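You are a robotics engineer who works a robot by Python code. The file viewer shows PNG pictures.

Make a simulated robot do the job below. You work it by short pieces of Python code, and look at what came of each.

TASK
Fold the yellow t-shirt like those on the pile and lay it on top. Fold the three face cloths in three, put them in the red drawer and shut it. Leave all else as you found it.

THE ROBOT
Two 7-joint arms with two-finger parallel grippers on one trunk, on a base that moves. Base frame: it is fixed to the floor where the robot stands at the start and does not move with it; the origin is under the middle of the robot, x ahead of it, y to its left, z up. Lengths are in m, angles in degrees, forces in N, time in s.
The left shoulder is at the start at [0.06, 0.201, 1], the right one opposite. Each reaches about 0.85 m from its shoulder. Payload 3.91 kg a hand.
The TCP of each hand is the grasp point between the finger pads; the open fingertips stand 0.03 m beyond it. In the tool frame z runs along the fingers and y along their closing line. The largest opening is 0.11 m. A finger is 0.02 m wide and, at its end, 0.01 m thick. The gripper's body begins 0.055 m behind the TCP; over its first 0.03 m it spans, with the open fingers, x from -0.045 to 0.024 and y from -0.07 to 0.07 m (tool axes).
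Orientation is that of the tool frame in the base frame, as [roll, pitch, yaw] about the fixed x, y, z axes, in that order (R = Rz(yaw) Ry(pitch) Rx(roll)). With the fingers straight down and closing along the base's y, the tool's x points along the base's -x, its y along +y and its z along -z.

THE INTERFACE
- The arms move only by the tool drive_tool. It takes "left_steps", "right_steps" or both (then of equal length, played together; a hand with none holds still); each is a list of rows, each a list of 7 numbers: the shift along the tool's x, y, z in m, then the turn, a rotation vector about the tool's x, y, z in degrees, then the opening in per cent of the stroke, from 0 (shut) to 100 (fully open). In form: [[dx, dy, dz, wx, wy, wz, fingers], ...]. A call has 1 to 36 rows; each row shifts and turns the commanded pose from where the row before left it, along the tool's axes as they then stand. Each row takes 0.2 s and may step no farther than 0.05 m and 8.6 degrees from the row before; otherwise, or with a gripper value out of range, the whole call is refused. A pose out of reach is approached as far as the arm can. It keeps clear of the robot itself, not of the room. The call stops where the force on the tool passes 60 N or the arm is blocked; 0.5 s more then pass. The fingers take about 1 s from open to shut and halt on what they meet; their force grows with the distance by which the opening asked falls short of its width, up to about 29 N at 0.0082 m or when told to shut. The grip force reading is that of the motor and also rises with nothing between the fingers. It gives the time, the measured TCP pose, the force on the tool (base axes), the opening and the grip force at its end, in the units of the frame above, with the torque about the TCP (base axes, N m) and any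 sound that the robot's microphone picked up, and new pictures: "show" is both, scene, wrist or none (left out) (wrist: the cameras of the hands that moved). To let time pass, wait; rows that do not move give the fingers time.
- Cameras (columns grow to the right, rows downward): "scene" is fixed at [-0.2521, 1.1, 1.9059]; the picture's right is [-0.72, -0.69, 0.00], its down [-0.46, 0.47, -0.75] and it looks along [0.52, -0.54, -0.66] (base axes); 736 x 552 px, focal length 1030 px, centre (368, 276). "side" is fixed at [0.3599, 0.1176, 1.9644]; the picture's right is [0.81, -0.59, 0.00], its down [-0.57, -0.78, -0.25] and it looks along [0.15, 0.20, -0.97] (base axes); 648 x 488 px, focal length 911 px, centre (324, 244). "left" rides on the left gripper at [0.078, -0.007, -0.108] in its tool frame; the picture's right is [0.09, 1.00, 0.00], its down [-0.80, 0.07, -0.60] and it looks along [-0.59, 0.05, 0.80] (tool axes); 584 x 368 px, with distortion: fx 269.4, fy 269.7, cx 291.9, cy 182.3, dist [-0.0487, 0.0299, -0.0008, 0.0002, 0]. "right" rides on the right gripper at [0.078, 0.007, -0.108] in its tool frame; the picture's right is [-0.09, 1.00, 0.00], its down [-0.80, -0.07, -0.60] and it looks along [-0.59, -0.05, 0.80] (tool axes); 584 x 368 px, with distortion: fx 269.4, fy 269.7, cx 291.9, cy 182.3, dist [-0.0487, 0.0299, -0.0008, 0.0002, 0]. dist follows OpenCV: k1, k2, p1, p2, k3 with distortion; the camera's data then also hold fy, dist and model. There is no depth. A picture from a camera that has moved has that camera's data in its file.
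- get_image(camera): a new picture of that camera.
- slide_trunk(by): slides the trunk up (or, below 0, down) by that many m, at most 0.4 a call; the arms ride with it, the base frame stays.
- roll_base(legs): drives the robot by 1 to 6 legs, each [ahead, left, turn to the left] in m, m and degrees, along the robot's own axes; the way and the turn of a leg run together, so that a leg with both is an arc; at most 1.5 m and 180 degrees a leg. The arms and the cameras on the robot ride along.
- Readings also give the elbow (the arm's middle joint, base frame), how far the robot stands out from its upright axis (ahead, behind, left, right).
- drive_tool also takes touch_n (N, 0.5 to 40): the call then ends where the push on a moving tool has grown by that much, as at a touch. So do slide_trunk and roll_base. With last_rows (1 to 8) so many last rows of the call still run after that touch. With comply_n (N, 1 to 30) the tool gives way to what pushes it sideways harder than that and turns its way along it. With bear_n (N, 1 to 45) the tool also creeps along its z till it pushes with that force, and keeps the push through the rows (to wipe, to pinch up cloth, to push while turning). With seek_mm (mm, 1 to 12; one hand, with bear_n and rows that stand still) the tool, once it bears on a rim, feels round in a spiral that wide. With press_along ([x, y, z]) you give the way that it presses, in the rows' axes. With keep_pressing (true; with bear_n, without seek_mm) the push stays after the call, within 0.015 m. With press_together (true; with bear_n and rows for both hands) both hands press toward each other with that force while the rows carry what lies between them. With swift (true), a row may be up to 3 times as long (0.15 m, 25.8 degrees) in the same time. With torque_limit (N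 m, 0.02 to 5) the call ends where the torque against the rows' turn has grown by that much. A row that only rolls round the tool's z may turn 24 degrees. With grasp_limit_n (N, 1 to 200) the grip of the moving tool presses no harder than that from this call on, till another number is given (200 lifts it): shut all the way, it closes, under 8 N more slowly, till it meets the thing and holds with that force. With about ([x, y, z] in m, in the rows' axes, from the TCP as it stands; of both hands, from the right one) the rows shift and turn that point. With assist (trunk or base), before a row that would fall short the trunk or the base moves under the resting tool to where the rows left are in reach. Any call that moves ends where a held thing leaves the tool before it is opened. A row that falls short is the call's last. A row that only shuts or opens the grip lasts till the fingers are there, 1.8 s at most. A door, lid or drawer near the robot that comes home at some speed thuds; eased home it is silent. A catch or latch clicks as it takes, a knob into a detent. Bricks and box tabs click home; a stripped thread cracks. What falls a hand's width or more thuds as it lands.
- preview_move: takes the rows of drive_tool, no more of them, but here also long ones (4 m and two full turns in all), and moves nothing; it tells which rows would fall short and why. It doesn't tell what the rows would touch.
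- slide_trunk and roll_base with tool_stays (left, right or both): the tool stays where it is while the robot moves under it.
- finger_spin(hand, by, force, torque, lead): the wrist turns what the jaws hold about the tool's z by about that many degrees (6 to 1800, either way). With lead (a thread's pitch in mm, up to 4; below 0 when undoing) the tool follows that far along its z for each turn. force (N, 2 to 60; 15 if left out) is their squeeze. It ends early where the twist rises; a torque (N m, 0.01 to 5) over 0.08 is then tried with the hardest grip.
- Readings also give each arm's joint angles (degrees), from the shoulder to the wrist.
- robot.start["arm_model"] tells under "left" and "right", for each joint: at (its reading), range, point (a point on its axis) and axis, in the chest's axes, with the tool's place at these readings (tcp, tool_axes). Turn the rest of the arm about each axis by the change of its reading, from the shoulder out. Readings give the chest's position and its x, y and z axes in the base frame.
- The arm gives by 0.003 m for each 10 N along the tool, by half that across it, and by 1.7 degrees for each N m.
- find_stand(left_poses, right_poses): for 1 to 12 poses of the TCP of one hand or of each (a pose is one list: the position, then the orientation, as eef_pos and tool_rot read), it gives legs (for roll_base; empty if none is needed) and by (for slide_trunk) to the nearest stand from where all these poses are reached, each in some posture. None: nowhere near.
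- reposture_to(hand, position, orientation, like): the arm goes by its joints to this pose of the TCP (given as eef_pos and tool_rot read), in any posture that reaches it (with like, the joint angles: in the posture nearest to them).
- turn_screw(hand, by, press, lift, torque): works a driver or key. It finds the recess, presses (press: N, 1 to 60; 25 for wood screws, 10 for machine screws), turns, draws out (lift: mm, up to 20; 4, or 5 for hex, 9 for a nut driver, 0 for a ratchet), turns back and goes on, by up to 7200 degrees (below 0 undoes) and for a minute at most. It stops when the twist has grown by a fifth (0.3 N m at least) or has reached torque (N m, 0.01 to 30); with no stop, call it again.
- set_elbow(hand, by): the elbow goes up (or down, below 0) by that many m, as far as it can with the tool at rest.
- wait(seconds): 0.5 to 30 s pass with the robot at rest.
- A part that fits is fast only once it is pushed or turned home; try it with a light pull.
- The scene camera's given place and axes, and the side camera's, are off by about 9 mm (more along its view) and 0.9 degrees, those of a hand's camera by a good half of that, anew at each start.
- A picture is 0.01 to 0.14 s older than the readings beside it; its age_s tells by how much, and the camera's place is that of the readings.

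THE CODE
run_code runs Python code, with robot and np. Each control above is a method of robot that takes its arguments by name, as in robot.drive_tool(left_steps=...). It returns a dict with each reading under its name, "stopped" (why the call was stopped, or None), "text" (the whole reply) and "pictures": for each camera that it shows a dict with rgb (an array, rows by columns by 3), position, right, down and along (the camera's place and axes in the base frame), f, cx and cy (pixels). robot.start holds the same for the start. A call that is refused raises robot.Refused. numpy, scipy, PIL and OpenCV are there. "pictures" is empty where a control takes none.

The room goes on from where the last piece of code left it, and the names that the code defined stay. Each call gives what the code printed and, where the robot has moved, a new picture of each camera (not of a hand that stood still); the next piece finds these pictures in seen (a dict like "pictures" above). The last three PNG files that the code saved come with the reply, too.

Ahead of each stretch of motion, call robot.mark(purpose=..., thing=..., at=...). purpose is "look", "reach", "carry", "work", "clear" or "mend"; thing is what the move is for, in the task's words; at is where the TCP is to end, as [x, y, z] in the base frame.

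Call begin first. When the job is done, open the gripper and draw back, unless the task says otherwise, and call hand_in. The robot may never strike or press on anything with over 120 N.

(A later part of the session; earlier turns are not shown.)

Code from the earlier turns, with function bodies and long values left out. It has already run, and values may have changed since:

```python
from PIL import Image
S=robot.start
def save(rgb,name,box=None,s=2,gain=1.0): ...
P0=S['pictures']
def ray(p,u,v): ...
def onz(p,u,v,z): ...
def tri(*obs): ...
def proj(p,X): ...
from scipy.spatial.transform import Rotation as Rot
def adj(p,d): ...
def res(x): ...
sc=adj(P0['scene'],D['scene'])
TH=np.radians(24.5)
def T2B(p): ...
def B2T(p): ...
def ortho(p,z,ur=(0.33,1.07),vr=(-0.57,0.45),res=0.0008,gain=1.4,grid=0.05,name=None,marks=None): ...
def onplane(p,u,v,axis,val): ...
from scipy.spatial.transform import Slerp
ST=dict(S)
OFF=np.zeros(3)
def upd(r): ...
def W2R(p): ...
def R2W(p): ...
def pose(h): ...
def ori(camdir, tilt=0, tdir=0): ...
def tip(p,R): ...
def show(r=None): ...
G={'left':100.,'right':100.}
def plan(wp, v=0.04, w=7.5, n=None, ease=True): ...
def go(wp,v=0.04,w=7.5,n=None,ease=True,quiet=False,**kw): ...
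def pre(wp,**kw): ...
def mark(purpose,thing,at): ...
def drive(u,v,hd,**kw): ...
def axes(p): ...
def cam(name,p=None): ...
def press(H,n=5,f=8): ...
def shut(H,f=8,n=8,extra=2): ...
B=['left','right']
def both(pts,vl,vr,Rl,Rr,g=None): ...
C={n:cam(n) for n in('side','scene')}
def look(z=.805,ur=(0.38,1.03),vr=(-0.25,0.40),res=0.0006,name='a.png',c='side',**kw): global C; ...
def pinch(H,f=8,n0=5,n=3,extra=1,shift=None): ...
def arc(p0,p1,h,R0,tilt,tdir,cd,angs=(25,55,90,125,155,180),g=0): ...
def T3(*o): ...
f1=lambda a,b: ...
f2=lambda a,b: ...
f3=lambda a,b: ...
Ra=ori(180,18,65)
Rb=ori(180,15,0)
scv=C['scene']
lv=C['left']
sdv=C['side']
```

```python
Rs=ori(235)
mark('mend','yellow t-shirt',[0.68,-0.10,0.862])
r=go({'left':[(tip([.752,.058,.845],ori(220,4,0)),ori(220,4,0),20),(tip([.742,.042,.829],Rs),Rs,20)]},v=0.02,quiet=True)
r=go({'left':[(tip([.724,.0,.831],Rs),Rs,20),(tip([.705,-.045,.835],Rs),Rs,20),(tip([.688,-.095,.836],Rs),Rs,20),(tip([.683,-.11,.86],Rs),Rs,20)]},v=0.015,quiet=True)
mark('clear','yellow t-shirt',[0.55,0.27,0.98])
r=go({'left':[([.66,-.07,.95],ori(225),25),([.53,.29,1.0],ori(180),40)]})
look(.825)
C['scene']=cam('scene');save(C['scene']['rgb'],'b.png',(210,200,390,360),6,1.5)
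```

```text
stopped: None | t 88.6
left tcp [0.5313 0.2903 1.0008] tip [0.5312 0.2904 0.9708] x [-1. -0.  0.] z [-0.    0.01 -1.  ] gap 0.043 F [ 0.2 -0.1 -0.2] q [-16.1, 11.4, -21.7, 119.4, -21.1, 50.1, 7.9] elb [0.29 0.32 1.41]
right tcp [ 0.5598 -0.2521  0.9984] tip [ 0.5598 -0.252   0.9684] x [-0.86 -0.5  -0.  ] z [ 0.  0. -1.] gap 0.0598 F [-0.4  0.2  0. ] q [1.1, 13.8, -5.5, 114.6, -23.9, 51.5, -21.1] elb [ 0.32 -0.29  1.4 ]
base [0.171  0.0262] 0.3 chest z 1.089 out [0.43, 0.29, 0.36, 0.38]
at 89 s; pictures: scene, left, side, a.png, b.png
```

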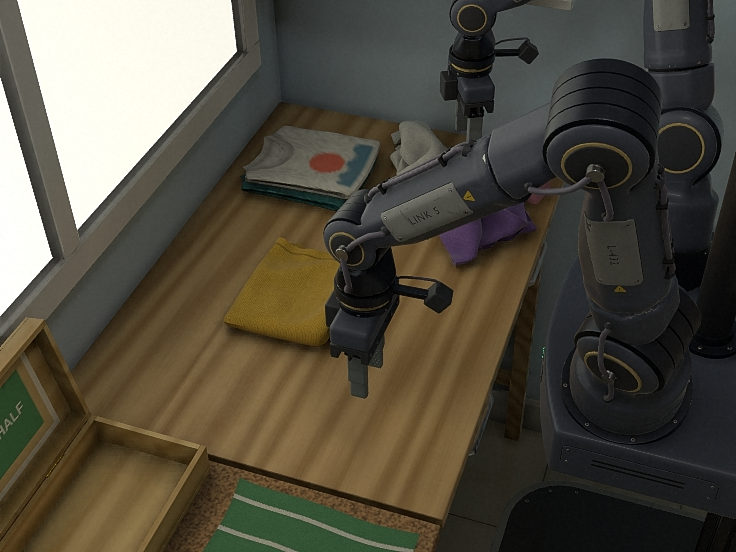

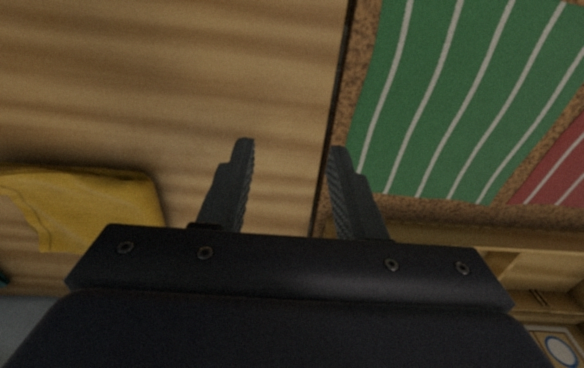

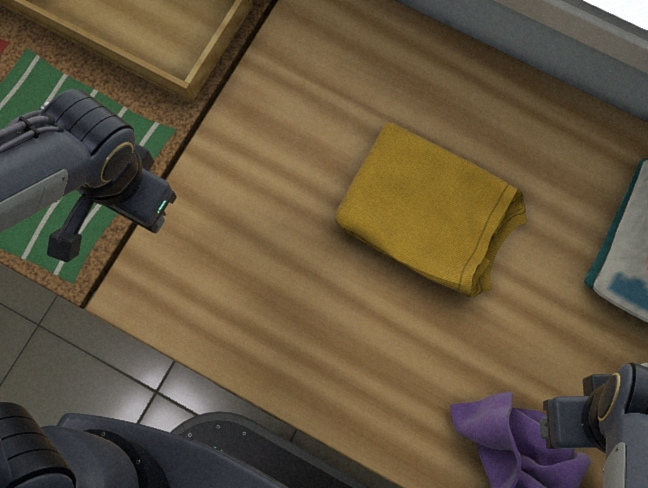

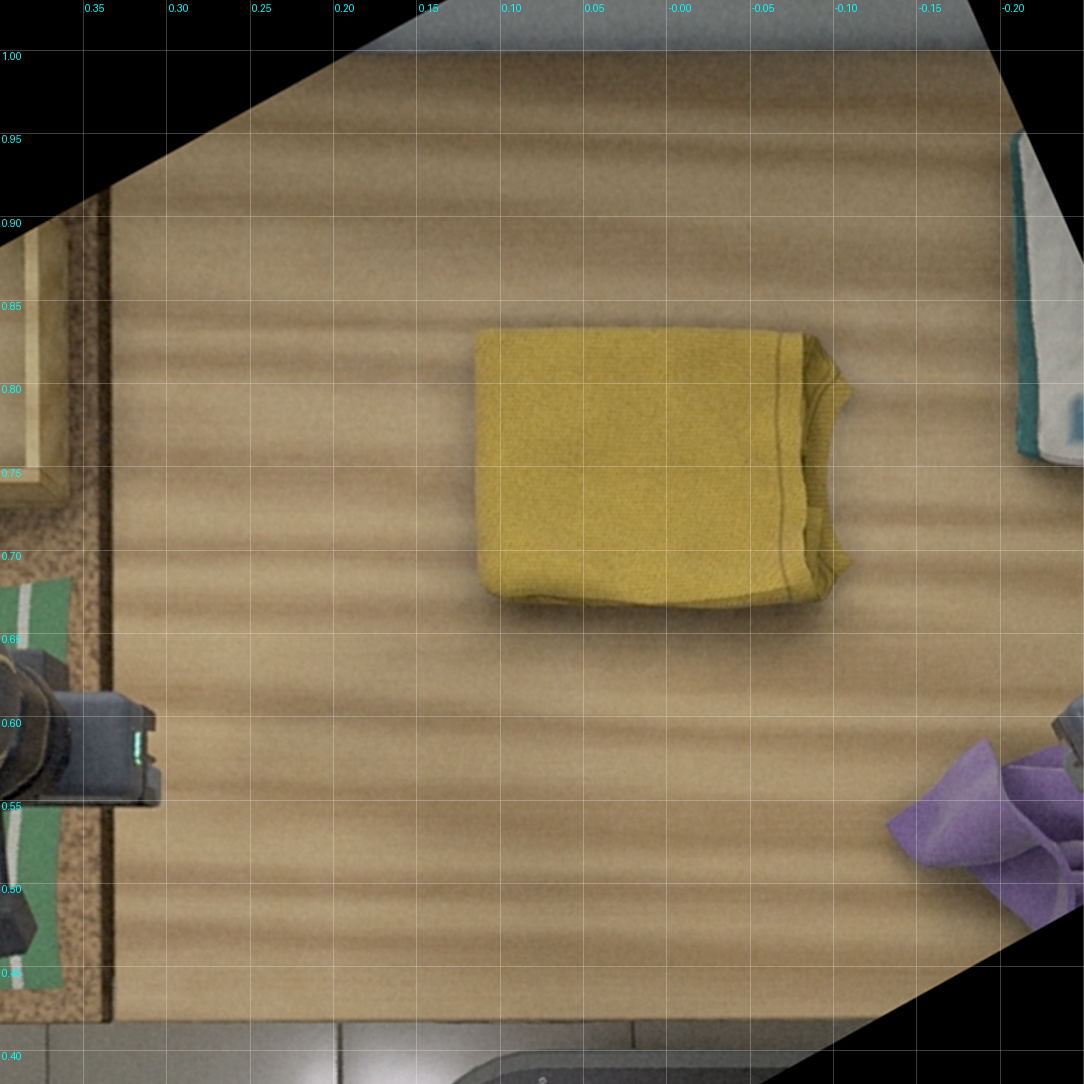

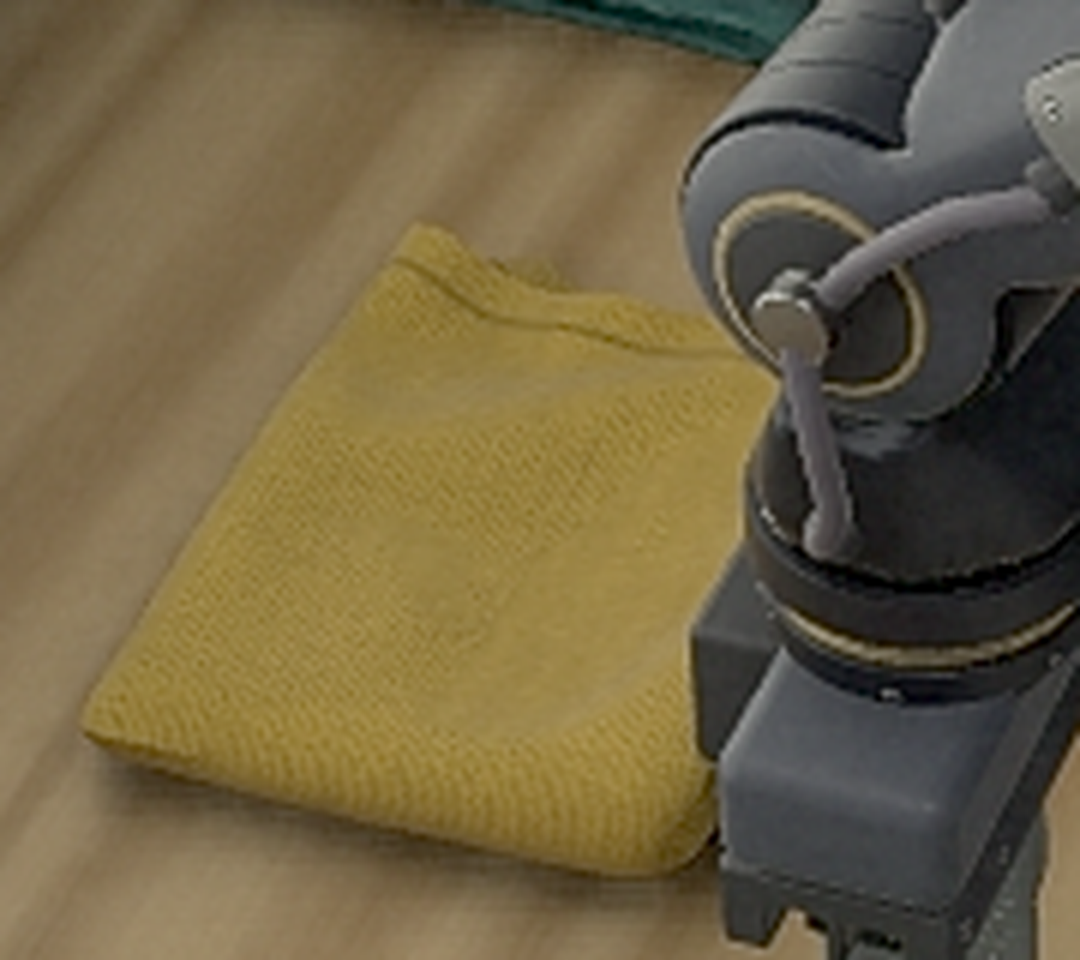

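```python
acc=np.mean([robot.get_image(camera='scene')['pictures']['scene']['rgb'] if 'pictures' in robot.get_image(camera='scene') else robot.get_image(camera='scene')['rgb'] for _ in range(2)],0).astype(np.uint8)
save(P0['scene']['rgb'],'a.png',(470,0,620,60),9,1.3)
save(acc,'b.png',(120,0,400,220),5,1.6)
save(C['side']['rgb'],'c.png',(390,0,648,170),5,1.3)
for uv in [(470,0),(647,84),(647,70),(647,55),(647,30),(590,0),(500,0),(520,0)]:
    print(uv,[onplane(C['side'],*uv,0,u_).round(3) for u_ in (1.01,0.99,0.97)])
```

```text
(470, 0) [array([1.01, 0.09, 0.89]), array([0.99 , 0.086, 0.924]), array([0.97 , 0.081, 0.958])]
(647, 84) [array([ 1.01 , -0.163,  0.895]), array([ 0.99 , -0.159,  0.929]), array([ 0.97 , -0.155,  0.962])]
(647, 70) [array([ 1.01 , -0.152,  0.924]), array([ 0.99 , -0.148,  0.957]), array([ 0.97 , -0.145,  0.99 ])]
(647, 55) [array([ 1.01 , -0.14 ,  0.954]), array([ 0.99 , -0.137,  0.986]), array([ 0.97 , -0.134,  1.018])]
(647, 30) [array([ 1.01 , -0.123,  1.002]), array([ 0.99 , -0.12 ,  1.032]), array([ 0.97 , -0.118,  1.063])]
(590, 0) [array([ 1.01 , -0.048,  1.007]), array([ 0.99 , -0.048,  1.037]), array([ 0.97 , -0.048,  1.067])]
(500, 0) [array([1.01 , 0.052, 0.922]), array([0.99 , 0.049, 0.955]), array([0.97 , 0.046, 0.988])]
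(520, 0) [array([1.01 , 0.029, 0.942]), array([0.99 , 0.026, 0.974]), array([0.97 , 0.024, 1.007])]
at 89 s; pictures: a.png, b.png, c.png
```

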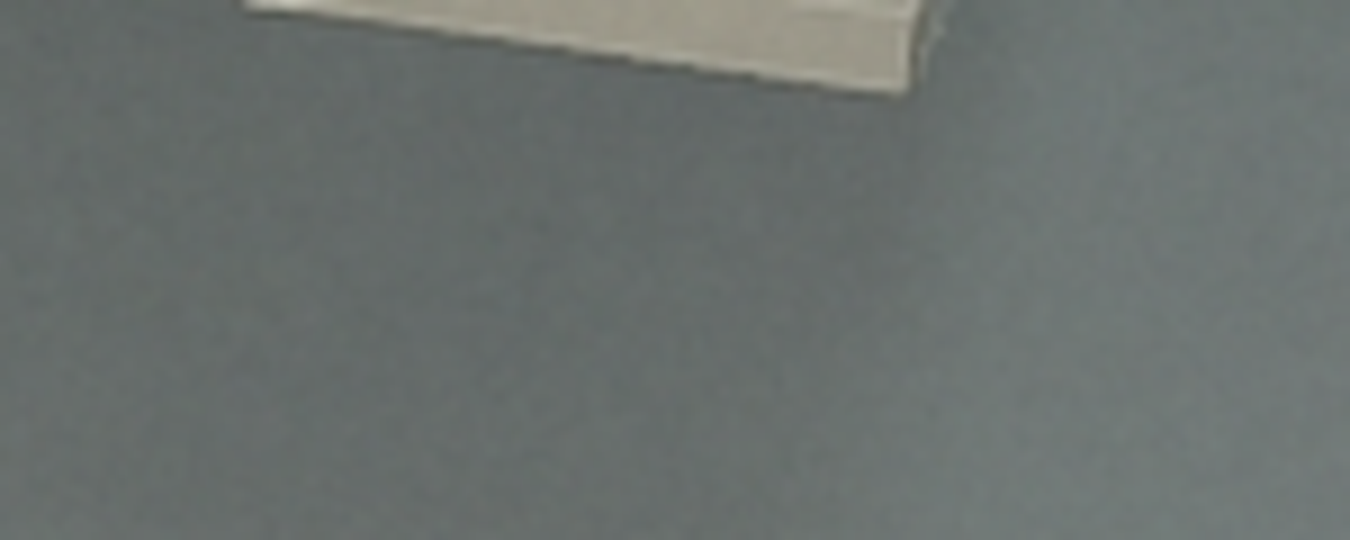

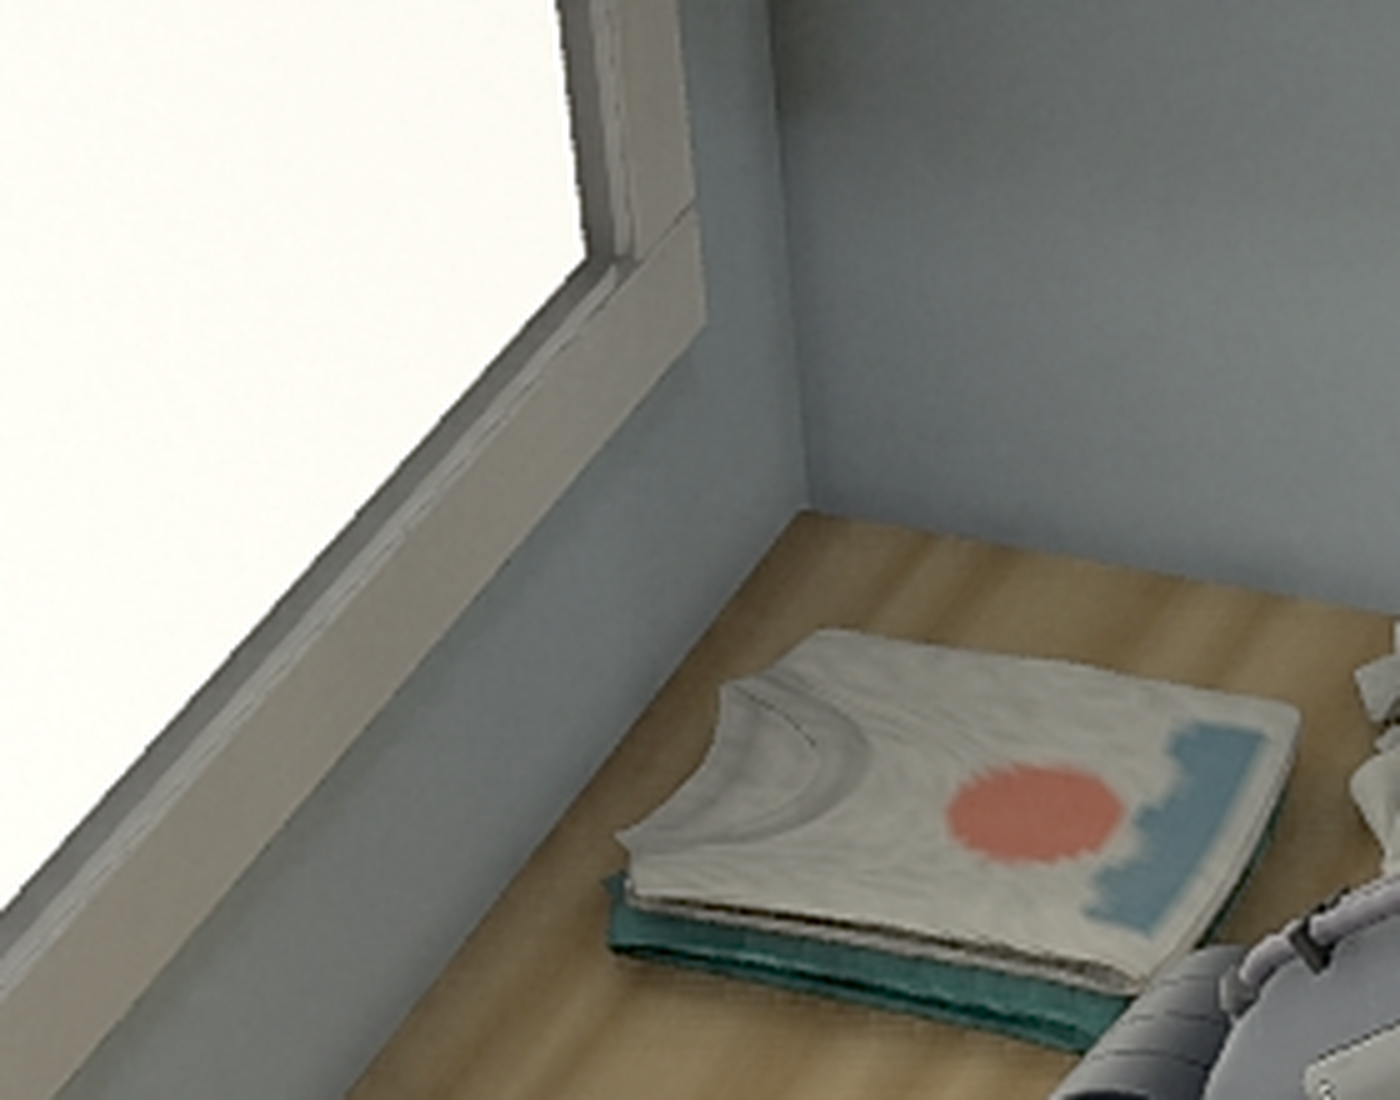

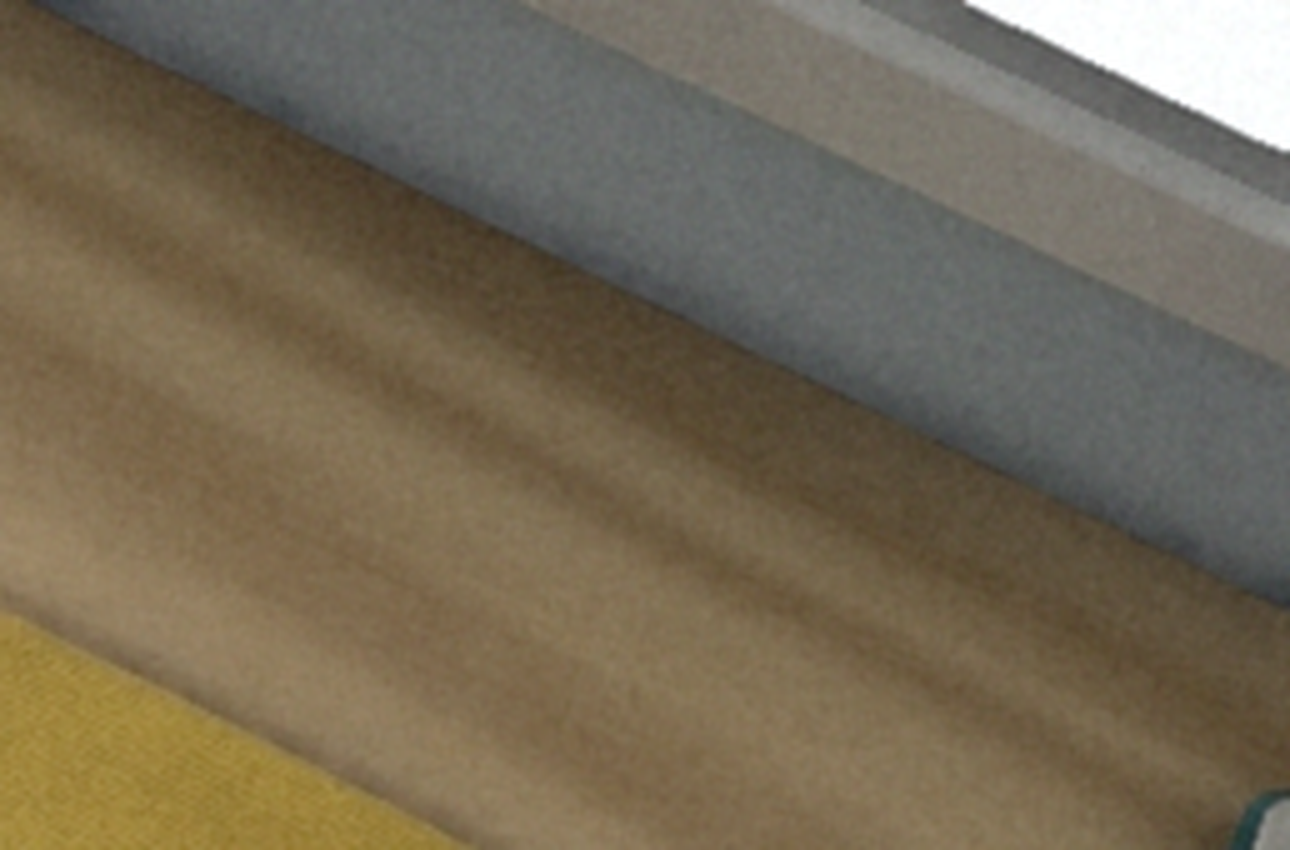

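```python
mark('reach','yellow t-shirt',[0.81,0.095,0.84])
r=drive(0.205,-0.03,0)
L0=ori(180,30,0);R0=ori(0)
wpA={'left':[(tip([.60,.20,.93],ori(180,15,0)),ori(180,15,0),48),(tip([.675,.10,.875],L0),L0,48)],'right':[([.72,-.10,.97],ori(-75),50),(tip([.81,.093,.875],R0),R0,48)]}
pre(wpA)
C['right']=cam('right');C['left']=cam('left');C['side']=cam('side')
ortho(C['right'],.80,(0.38,1.03),(-0.55,0.40),name='a.png');ortho(C['left'],.80,(0.38,1.03),(-0.25,0.7),name='b.png');ortho(C['side'],.80,(0.38,1.03),(-0.55,0.40),name='c.png')
```

```text
stopped: stopped in leg 1: the robot was blocked (the scanner: something stands in an arm's way); the commanded pose is now the measured one | t 91.5
left tcp [0.5447 0.2694 1.0006] tip [0.5446 0.2696 0.9706] x [-1. -0.  0.] z [-0.  0. -1.] gap 0.043 F [ 0.1 -0.5 -0.1] q [-16.0, 11.5, -21.6, 119.2, -21.0, 50.1, 8.0] elb [0.31 0.3  1.41]
right tcp [ 0.5716 -0.2725  0.9984] tip [ 0.5717 -0.2725  0.9684] x [-0.87 -0.5  -0.  ] z [ 0.  0. -1.] gap 0.0598 F [-0.3  0.  -0.3] q [1.1, 13.8, -5.5, 114.6, -23.9, 51.5, -21.1] elb [ 0.33 -0.31  1.4 ]
base [0.1837 0.0037] 0.4 chest z 1.0889 out [0.43, 0.29, 0.36, 0.38]
22 rows
every row is in reach
at 92 s; pictures: scene, right, left, side, a.png, b.png, c.png
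```

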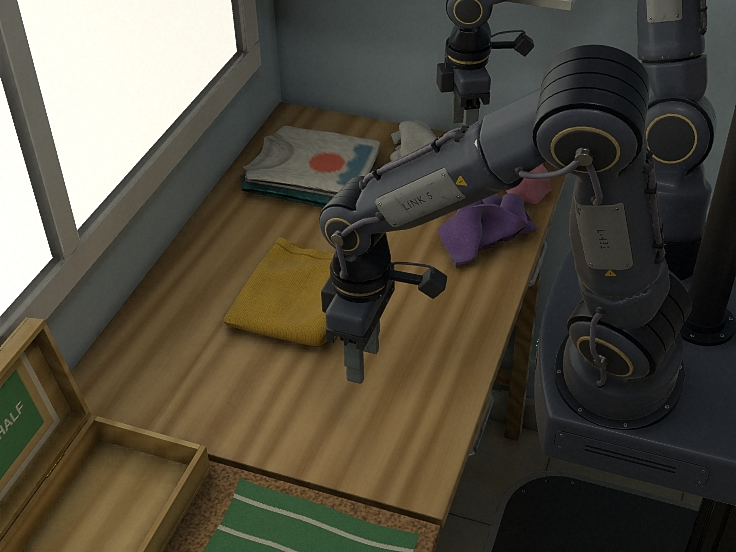

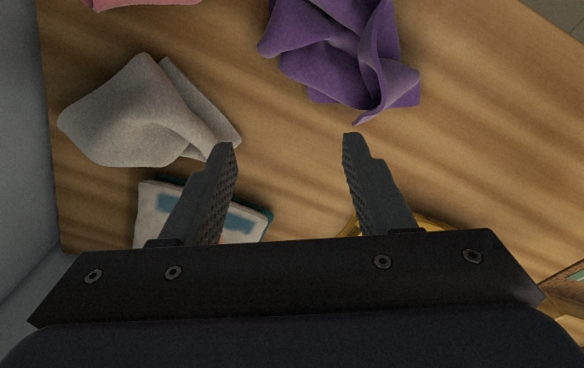

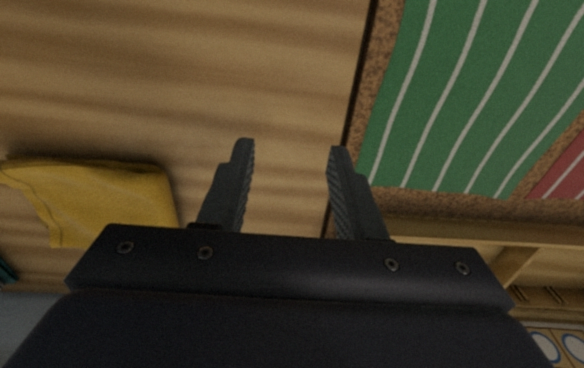

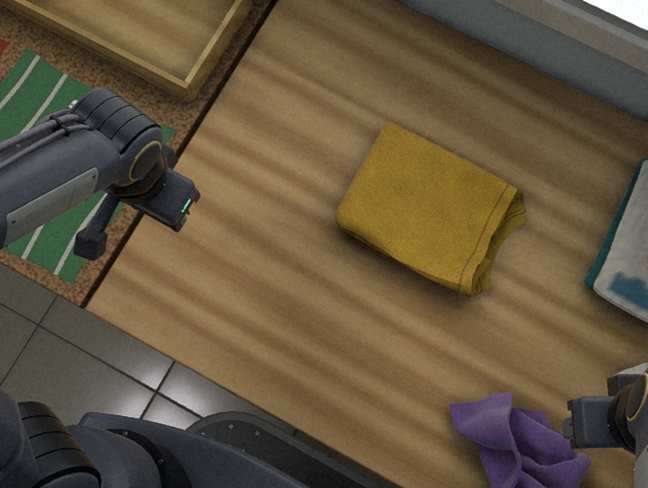

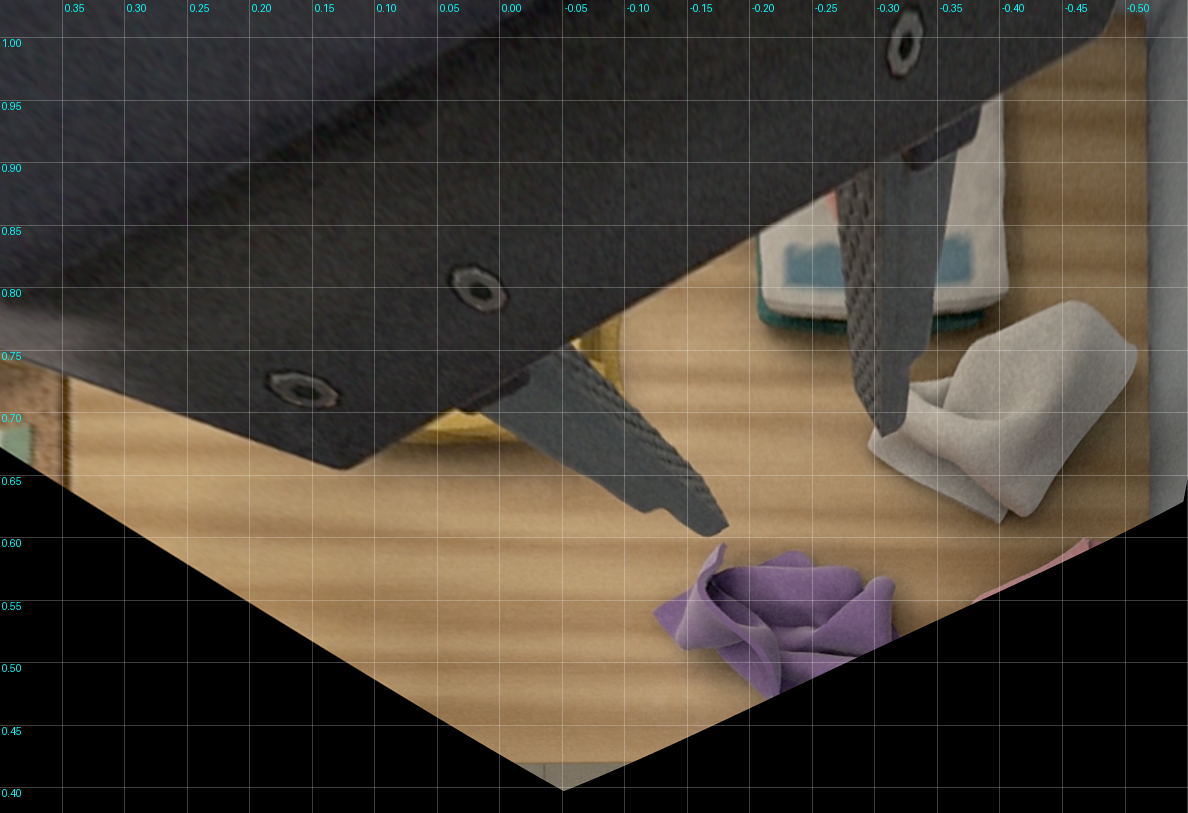

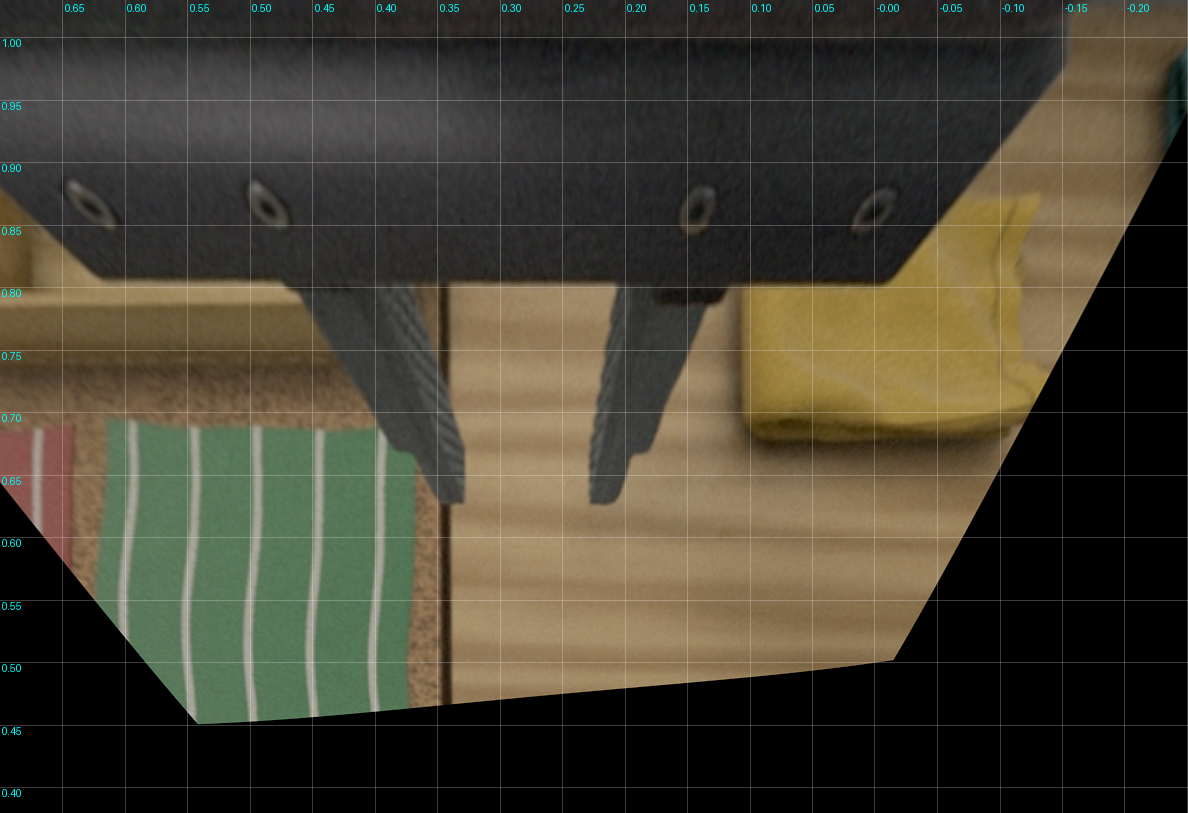

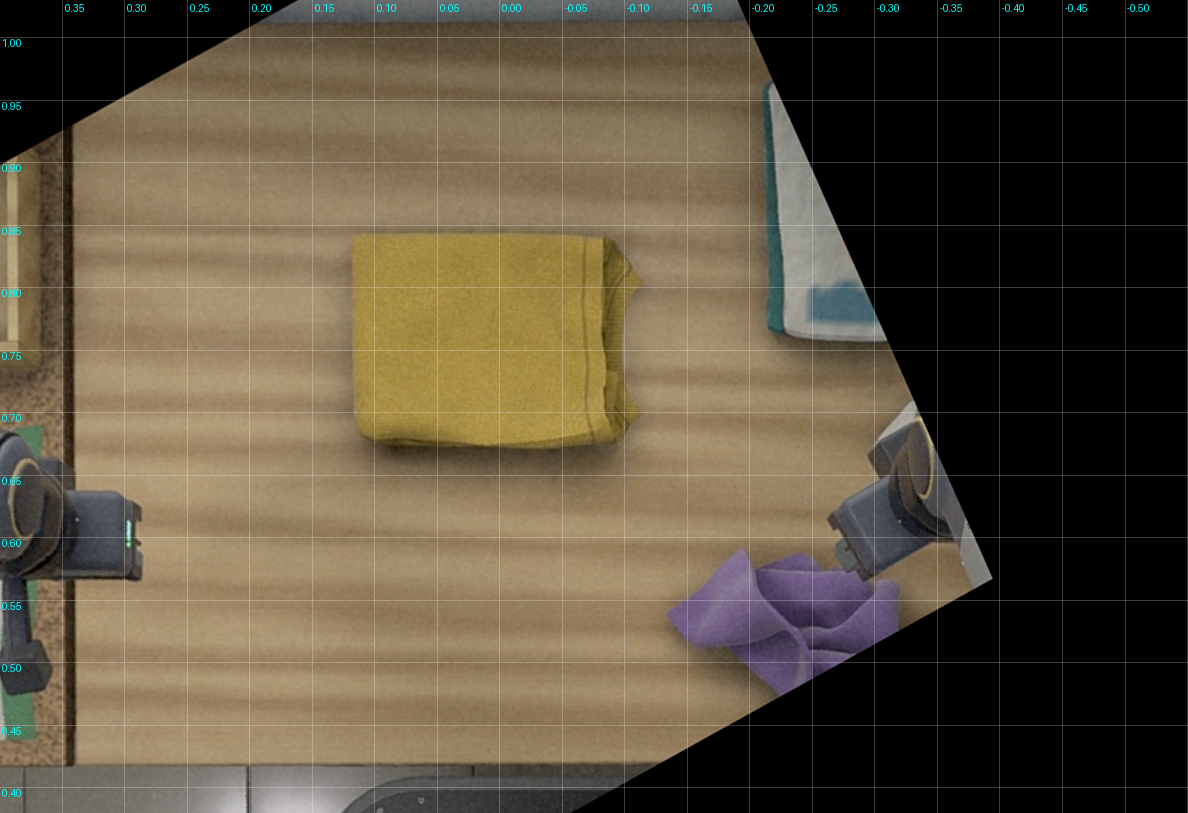

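```python
Rk=ori(130,70,-50)
wp={'left':[([.62,.20,1.04],Rk,48)]}
p=pre(wp)
if 'every row is in reach' in p['text']:
    mark('look','the corner above the pile',[.62,.20,1.04])
    r=go(wp)
    Ck=cam('left');save(Ck['rgb'],'a.png',None,2.5,1.7)
```

```text
13 rows
every row is in reach
stopped: None | t 94.6
left tcp [0.6195 0.2    1.0403] tip [0.6377 0.1785 1.0301] x [-0.22  0.26 -0.94] z [ 0.61 -0.72 -0.34] gap 0.0519 F [ 0.2 -0.8 -0.7] q [18.8, 17.5, -8.4, 127.3, 84.4, 53.3, -151.6] elb [0.34 0.35 1.38]
right tcp [ 0.5715 -0.2724  0.9985] tip [ 0.5716 -0.2723  0.9685] x [-0.87 -0.5  -0.  ] z [ 0.  0. -1.] gap 0.0598 F [-0.4 -0.1 -0.3] q [1.1, 13.8, -5.5, 114.7, -23.9, 51.5, -21.1] elb [ 0.33 -0.31  1.4 ]
base [0.1837 0.0037] 0.4 chest z 1.0889 out [0.48, 0.29, 0.42, 0.38]
at 95 s; pictures: scene, left, side, a.png
```

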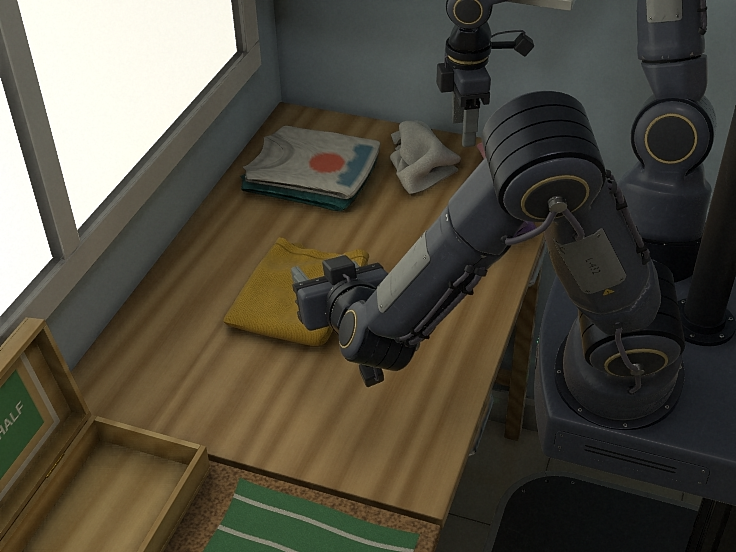

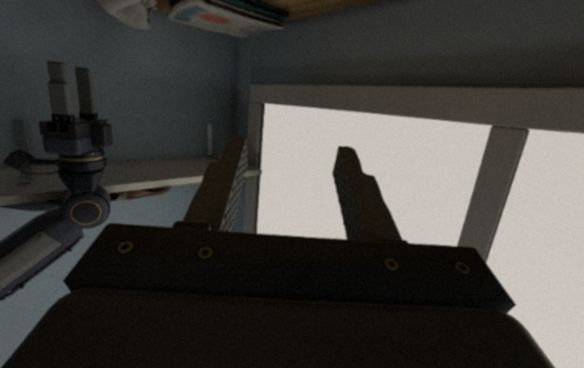

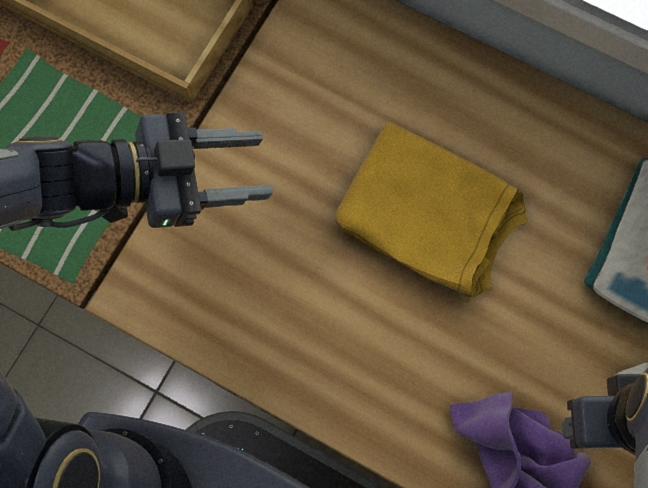

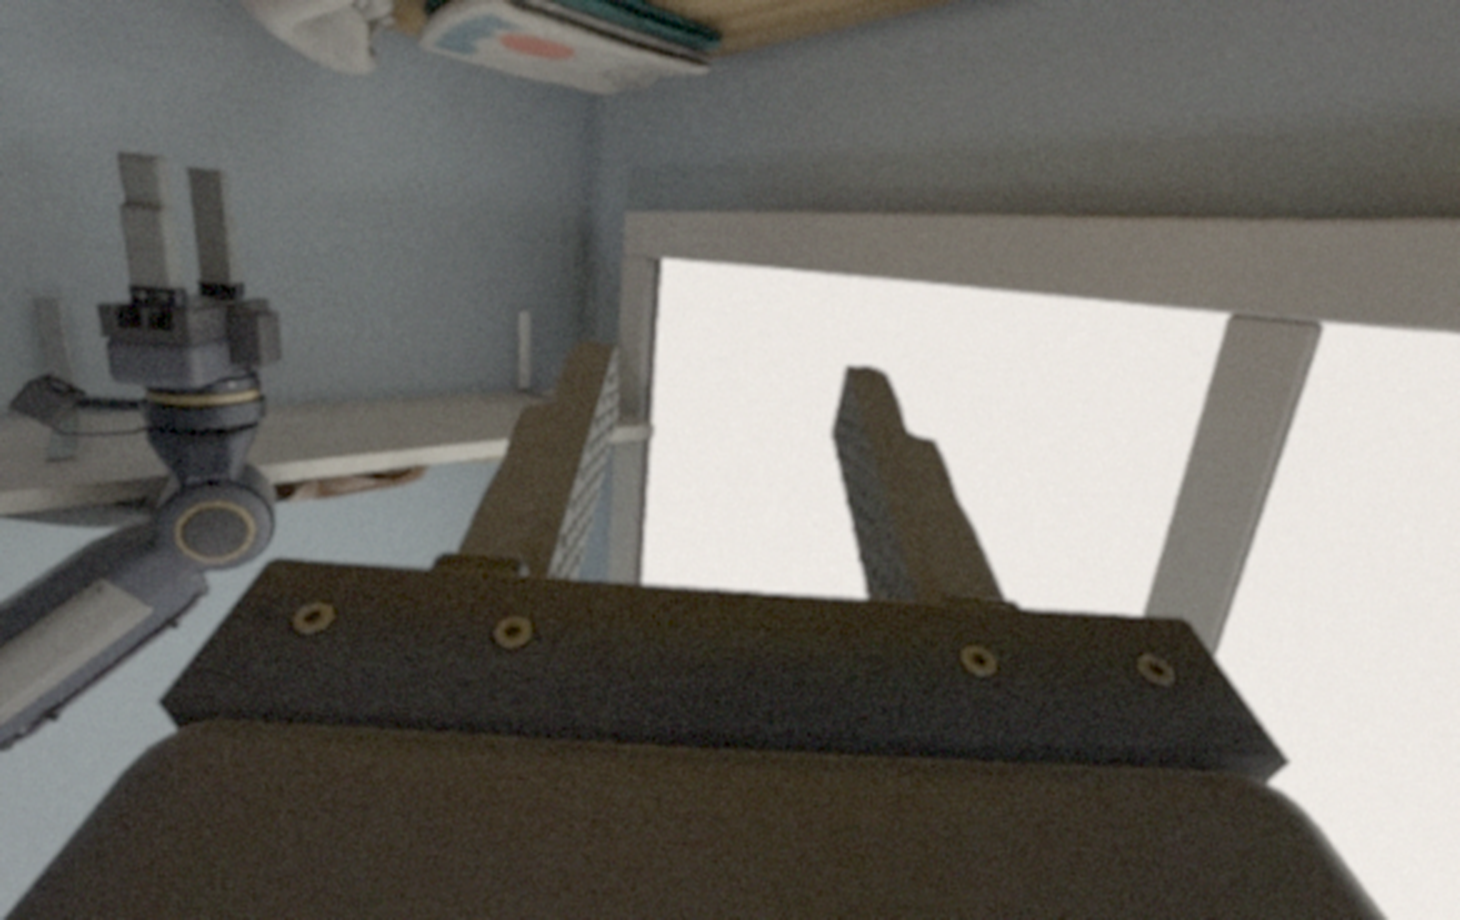

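```python
Image.fromarray(np.clip(255*(Ck['rgb'][100:260,0:300]/255.)**(1/1.9),0,255).astype(np.uint8)[::-1,::-1]).resize((1500,800),Image.LANCZOS).save('a.png')
def vz_line(c,uv):
    o,d=ray(c,*uv);o=B2T(o);d=B2T(d);return o,d
def isect(a,b):
    (o1,d1),(o2,d2)=a,b
    t=np.linalg.solve(np.array([d1[1:],-d2[1:]]).T,o2[1:]-o1[1:]);return (o1+t[0]*d1).round(3),(o2+t[1]*d2).round(3)
for uv in[(200,176),(120,185.5),(0,196.5),(259,170)]:
    print(uv,isect(vz_line(Ck,uv),vz_line(sc,(570,10))))
for uv in[(200,182.5),(120,193),(0,206)]:
    print('top',uv,isect(vz_line(Ck,uv),vz_line(sc,(571,2))))
for uv in[(200,157),(120,162),(0,172),(210,124),(210,156),(20,120),(26,165)]:print('wall',uv,onplane(Ck,*uv,1,-0.515))
print('window',isect(vz_line(Ck,(200,176)),vz_line(sc,(570,10))),T3((Ck,250,85),(sc,261,64)),T3((Ck,264,103),(sc,237,52)))
print('pile',T3((Ck,284,28),(sc,243,167)),T3((Ck,168,17),(sc,349,195)))
```

```text
(200, 176) (array([ 0.796, -0.314,  1.192]), array([ 0.429, -0.314,  1.192]))
(120, 185.5) (array([ 0.625, -0.314,  1.192]), array([ 0.429, -0.314,  1.192]))
(0, 196.5) (array([ 0.458, -0.32 ,  1.189]), array([ 0.43 , -0.32 ,  1.189]))
(259, 170) (array([ 0.97 , -0.311,  1.194]), array([ 0.429, -0.311,  1.194]))
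top (200, 182.5) (array([ 0.794, -0.31 ,  1.207]), array([ 0.428, -0.31 ,  1.207]))
top (120, 193) (array([ 0.623, -0.31 ,  1.207]), array([ 0.428, -0.31 ,  1.207]))
top (0, 206) (array([ 0.456, -0.316,  1.204]), array([ 0.429, -0.316,  1.204]))
wall (200, 157) [ 0.8847 -0.515   1.1916]
wall (120, 162) [ 0.6623 -0.515   1.1898]
wall (0, 172) [ 0.4439 -0.515   1.1946]
wall (210, 124) [ 0.9183 -0.515   1.0879]
wall (210, 156) [ 0.9187 -0.515   1.1906]
wall (20, 120) [ 0.4888 -0.515   1.0852]
wall (26, 165) [ 0.4835 -0.515   1.1826]
window (array([ 0.796, -0.314,  1.192]), array([ 0.429, -0.314,  1.192])) (array([ 0.9813, -0.3909,  0.9632]), [0.0013, 0.0013]) (array([ 1.0017, -0.3447,  1.009 ]), [0.0024, 0.0024])
pile (array([ 0.9635, -0.2395,  0.8391]), [0.0021, 0.0021]) (array([ 0.7021, -0.1525,  0.8992]), [0.0221, 0.0221])
at 95 s; pictures: a.png
```

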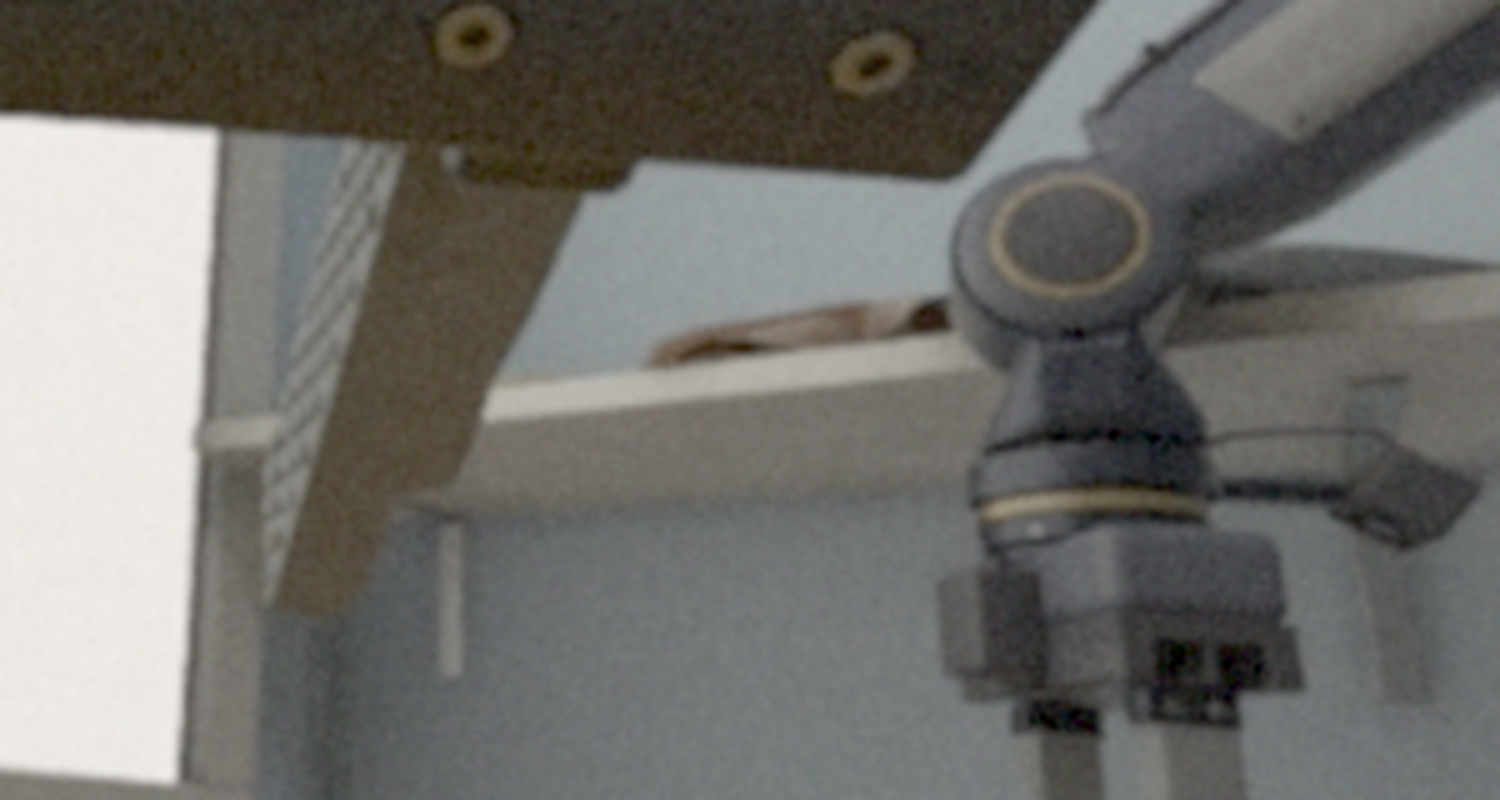

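```python
AM=S['arm_model']
def chestT(b=None):
    if b is None:
        A=np.array(ST['chest axes'],float).T
        return R2W(B2T(ST['chest position'])),Rot.from_euler('z',-OFF[2]-TH).as_matrix()@A
    return np.array([b[0]+.002,b[1]-.002,b[3]]),Rot.from_euler('z',b[2],degrees=True).as_matrix()
def fk(h,q,ch):
    m=AM[h];R=ch[1].copy();t=ch[0].copy();pts=[];ax=[]
    for i in range(7):
        a=np.array(m['axis'][i]);a=a/np.linalg.norm(a);p=np.array(m['point'][i])
        pts.append(R@p+t);ax.append(R@a)
        Ri=Rot.from_rotvec(a*np.radians(q[i]-m['at'][i])).as_matrix()
        t=t+R@(p-Ri@p);R=R@Ri
    return R@np.array(m['tcp'])+t,Rot.from_matrix(R@np.array(m['tool_axes']).T),np.array(pts),np.array(ax)
def ikstep(h,q,p,R,ch,it=12):
    q=np.array(q,float)
    for _ in range(it):
        p0,R0_,pts,ax=fk(h,q,ch);e=np.r_[p-p0,0.3*(R*R0_.inv()).as_rotvec()]
        if np.linalg.norm(e)<2e-4:break
        J=np.vstack([np.cross(ax,p0-pts).T,0.3*ax.T])
        dq=J.T@np.linalg.solve(J@J.T+2e-4*np.eye(6),e);dq*=min(1,.25/np.abs(dq).max())
        q+=np.degrees(dq)
    return q,np.linalg.norm(e)
def spheres(h,q,ch):
    p,R,pts,ax=fk(h,q,ch);L=[]
    for s in np.linspace(0.25,1,7):L.append((pts[1]+(pts[3]-pts[1])*s,.052))
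    for s in(-.02,.02):L.append((pts[3]+ax[3]*s,.058))
    for s in np.linspace(.15,.9,8):L.append((pts[3]+(pts[5]-pts[3])*s,.043))
    for s in(-.018,.018):L.append((pts[5]+ax[5]*s,.043))
    for c,r_ in[([0,0,-.16],.038),([0,0,-.125],.038),([0,.045,-.08],.03),([0,-.045,-.08],.03),([0,0,-.08],.03),([-.028,0,-.08],.02),([.078,0,-.112],.024),([0,0,-.03],.016),([0,0,.0],.014)]:L.append((p+R.apply(c),r_))
    return np.array([a for a,b in L]),np.array([b for a,b in L])
BOX={'shelf':([.425,-.6,1.187],[1.0,-.311,1.24]),'wall':([-1,-.9,0],[1.2,-.515,2]),'win':([.98,-.4,.95],[1.2,1,2]),'table':([.418,-.6,.77],[1.01,1.2,.80])}
def clear(c,r_,k):
    lo,hi=map(np.array,BOX[k]);d=np.linalg.norm(np.maximum(0,np.maximum(lo-c,c-hi)),axis=1)-r_;return d.min(),int(d.argmin())
def sim(wp,b=None,q0=None,every=True):
    ch=chestT(b);q={h:np.array((q0 or {}).get(h,ST[h+'_joint angles']),float) for h in B};cur={h:fk(h,q[h],ch)[:2] for h in B}
    for i in range(len(list(wp.values())[0])):
        worst={};err=0
        for s in np.linspace(0,1,9)[1:]:
            for h in wp:
                p1,R1=wp[h][i][:2];p0,R0_=cur[h]
                q[h],e=ikstep(h,q[h],p0+(np.array(p1)-p0)*s,Slerp([0,1],Rot.concatenate([R0_,R1]))(s),ch);err=max(err,e)
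            sp={h:spheres(h,q[h],ch) for h in B}
            for k in BOX:
                for h in B:
                    c,r_=sp[h]
                    if k=='table':c,r_=c[:-2],r_[:-2]
                    d=clear(c,r_,k)
                    if d[0]<worst.get(k,(9,))[0]:worst[k]=(round(d[0],3),h[0],d[1])
            dd=np.linalg.norm(sp['left'][0][:,None]-sp['right'][0][None],axis=2)-sp['left'][1][:,None]-sp['right'][1][None]
            if dd.min()<worst.get('arms',(9,))[0]:worst['arms']=(round(dd.min(),3),*[int(a) for a in np.unravel_index(dd.argmin(),dd.shape)])
        for h in wp:cur[h]=(np.array(wp[h][i][0]),wp[h][i][1])
        print(i,'err %.3f'%err,{k:tuple(float(a) if isinstance(a,float) else a for a in v_) for k,v_ in worst.items() if v_[0]<.07},*[(h[0],q[h].round(0).astype(int).tolist(),fk(h,q[h],ch)[2][3].round(2).tolist()) for h in wp])
    return q
ch=chestT()
for h in B:
    print(fk(h,ST[h+'_joint angles'],ch)[0],pose(h)[0],fk(h,ST[h+'_joint angles'],ch)[2][3],clear(*spheres(h,ST[h+'_joint angles'],ch),'shelf'))
def pair(c,psi,fw,tl=43,tr=28,sep=.114,g=0):
    Rz=Rot.from_euler('z',psi,degrees=True);s=Rz.apply([sep/2,0,0]);F=Rot.from_rotvec(Rz.apply([1,0,0])*np.radians(fw))
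    Rl=F*Rz*ori(180,tl,0);Rr=F*Rz*ori(0,tr,0)
    return (tip(np.array(c)-s,Rl),Rl,g),(tip(np.array(c)+s,Rr),Rr,g)
def pw(L): return {'left':[a for a,b in L],'right':[b for a,b in L]}
print(pair([.95,-.3,1.02],-90,60)[1][1].apply([0,0,1]))
path=[pair([.751,.095,.87],0,0),pair([.751,.095,.81],0,0),pair([.751,.02,.93],0,10),pair([.76,-.04,1.04],-10,25),pair([.83,-.14,1.05],-55,50),pair([.93,-.24,1.05],-87,62),pair([.955,-.303,1.04],-87,62),pair([.87,-.305,.94],-87,48),pair([.785,-.308,.855],-87,30)]
w=pw(path)
w['right'].insert(0,([.66,-.14,.99],ori(-80,10,0),50));w['left'].insert(0,([.62,.20,1.0],ori(160,50,-20),48))
sim(w)
print(robot.preview_move(right_steps=[[0,0,0,0,0,0,50]]).keys())
```

```text
[0.6181 0.1984 1.0412] [0.6195 0.2    1.0403] [0.3376 0.3455 1.381 ] (np.float64(0.5158559190748406), 27)
[ 0.5702 -0.2735  0.9986] [ 0.5715 -0.2724  0.9985] [ 0.3272 -0.3127  1.3966] (np.float64(-0.023819357125465526), 17)
[ 0.7647 -0.4695 -0.4415]
0 err 0.000 {'shelf': (-0.004, 'r', 17)} ('l', [-4, 14, -12, 137, 149, 19, -182], [0.32, 0.31, 1.4]) ('r', [-6, 30, 9, 105, -38, 47, -61], [0.41, -0.28, 1.37])
1 err 0.000 {'shelf': (0.038, 'r', 4), 'arms': (0.045, 24, 20)} ('l', [-38, 52, -24, 122, 210, 28, -191], [0.45, 0.12, 1.34]) ('r', [-23, 70, 14, 68, -68, 46, -107], [0.54, -0.12, 1.24])
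2 err 0.000 {'table': (0.037, 'l', 25), 'arms': (0.045, 24, 20)} ('l', [-31, 62, -20, 119, 205, 37, -186], [0.5, 0.12, 1.29]) ('r', [-23, 77, 11, 66, -72, 41, -102], [0.55, -0.1, 1.21])
3 err 0.000 {'shelf': (0.029, 'r', 7), 'table': (0.052, 'l', 25), 'arms': (0.045, 24, 20)} ('l', [-82, 75, -64, 113, 255, -11, -209], [0.29, -0.07, 1.28]) ('r', [-10, 55, 19, 82, -65, 37, -112], [0.52, -0.22, 1.29])
4 err 0.000 {'shelf': (-0.004, 'r', 4), 'arms': (0.043, 7, 0)} ('l', [-93, 84, -86, 101, 233, -35, -198], [0.22, -0.1, 1.23]) ('r', [4, 40, 30, 86, -50, 35, -118], [0.46, -0.3, 1.33])
5 err 0.000 {'shelf': (0.001, 'r', 4), 'arms': (0.035, 24, 20)} ('l', [-63, 55, -41, 96, 213, 11, -251], [0.37, 0.04, 1.36]) ('r', [-40, 44, -52, 96, -64, -9, -38], [0.42, -0.14, 1.37])
6 err 0.000 {'shelf': (0.028, 'r', 25), 'win': (0.057, 'r', 27), 'arms': (0.029, 7, 8)} ('l', [-15, 70, 23, 55, 155, -2, -267], [0.55, 0.17, 1.23]) ('r', [-37, 67, -70, 79, -33, 0, -26], [0.49, -0.06, 1.28])
7 err 0.000 {'shelf': (0.013, 'r', 17), 'win': (0.032, 'r', 27), 'arms': (0.045, 24, 20)} ('l', [-22, 83, 25, 31, 155, -12, -270], [0.55, 0.1, 1.17]) ('r', [-26, 65, -64, 71, -36, -1, -29], [0.52, -0.12, 1.27])
8 err 0.000 {'shelf': (0.017, 'r', 17), 'win': (0.042, 'r', 27), 'arms': (0.045, 24, 20)} ('l', [-23, 78, 14, 56, 161, -1, -255], [0.55, 0.11, 1.2]) ('r', [-28, 67, -64, 87, -39, -5, -31], [0.52, -0.1, 1.27])
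9 err 0.000 {'shelf': (0.065, 'r', 17), 'arms': (0.045, 24, 20)} ('l', [-21, 79, 15, 67, 166, -3, -250], [0.55, 0.11, 1.19]) ('r', [-24, 63, -53, 95, -46, 3, -38], [0.52, -0.13, 1.27])
dict_keys(['stopped', 'text', 'every row is in reach', 'pictures'])
at 95 s; pictures: scene, side
```

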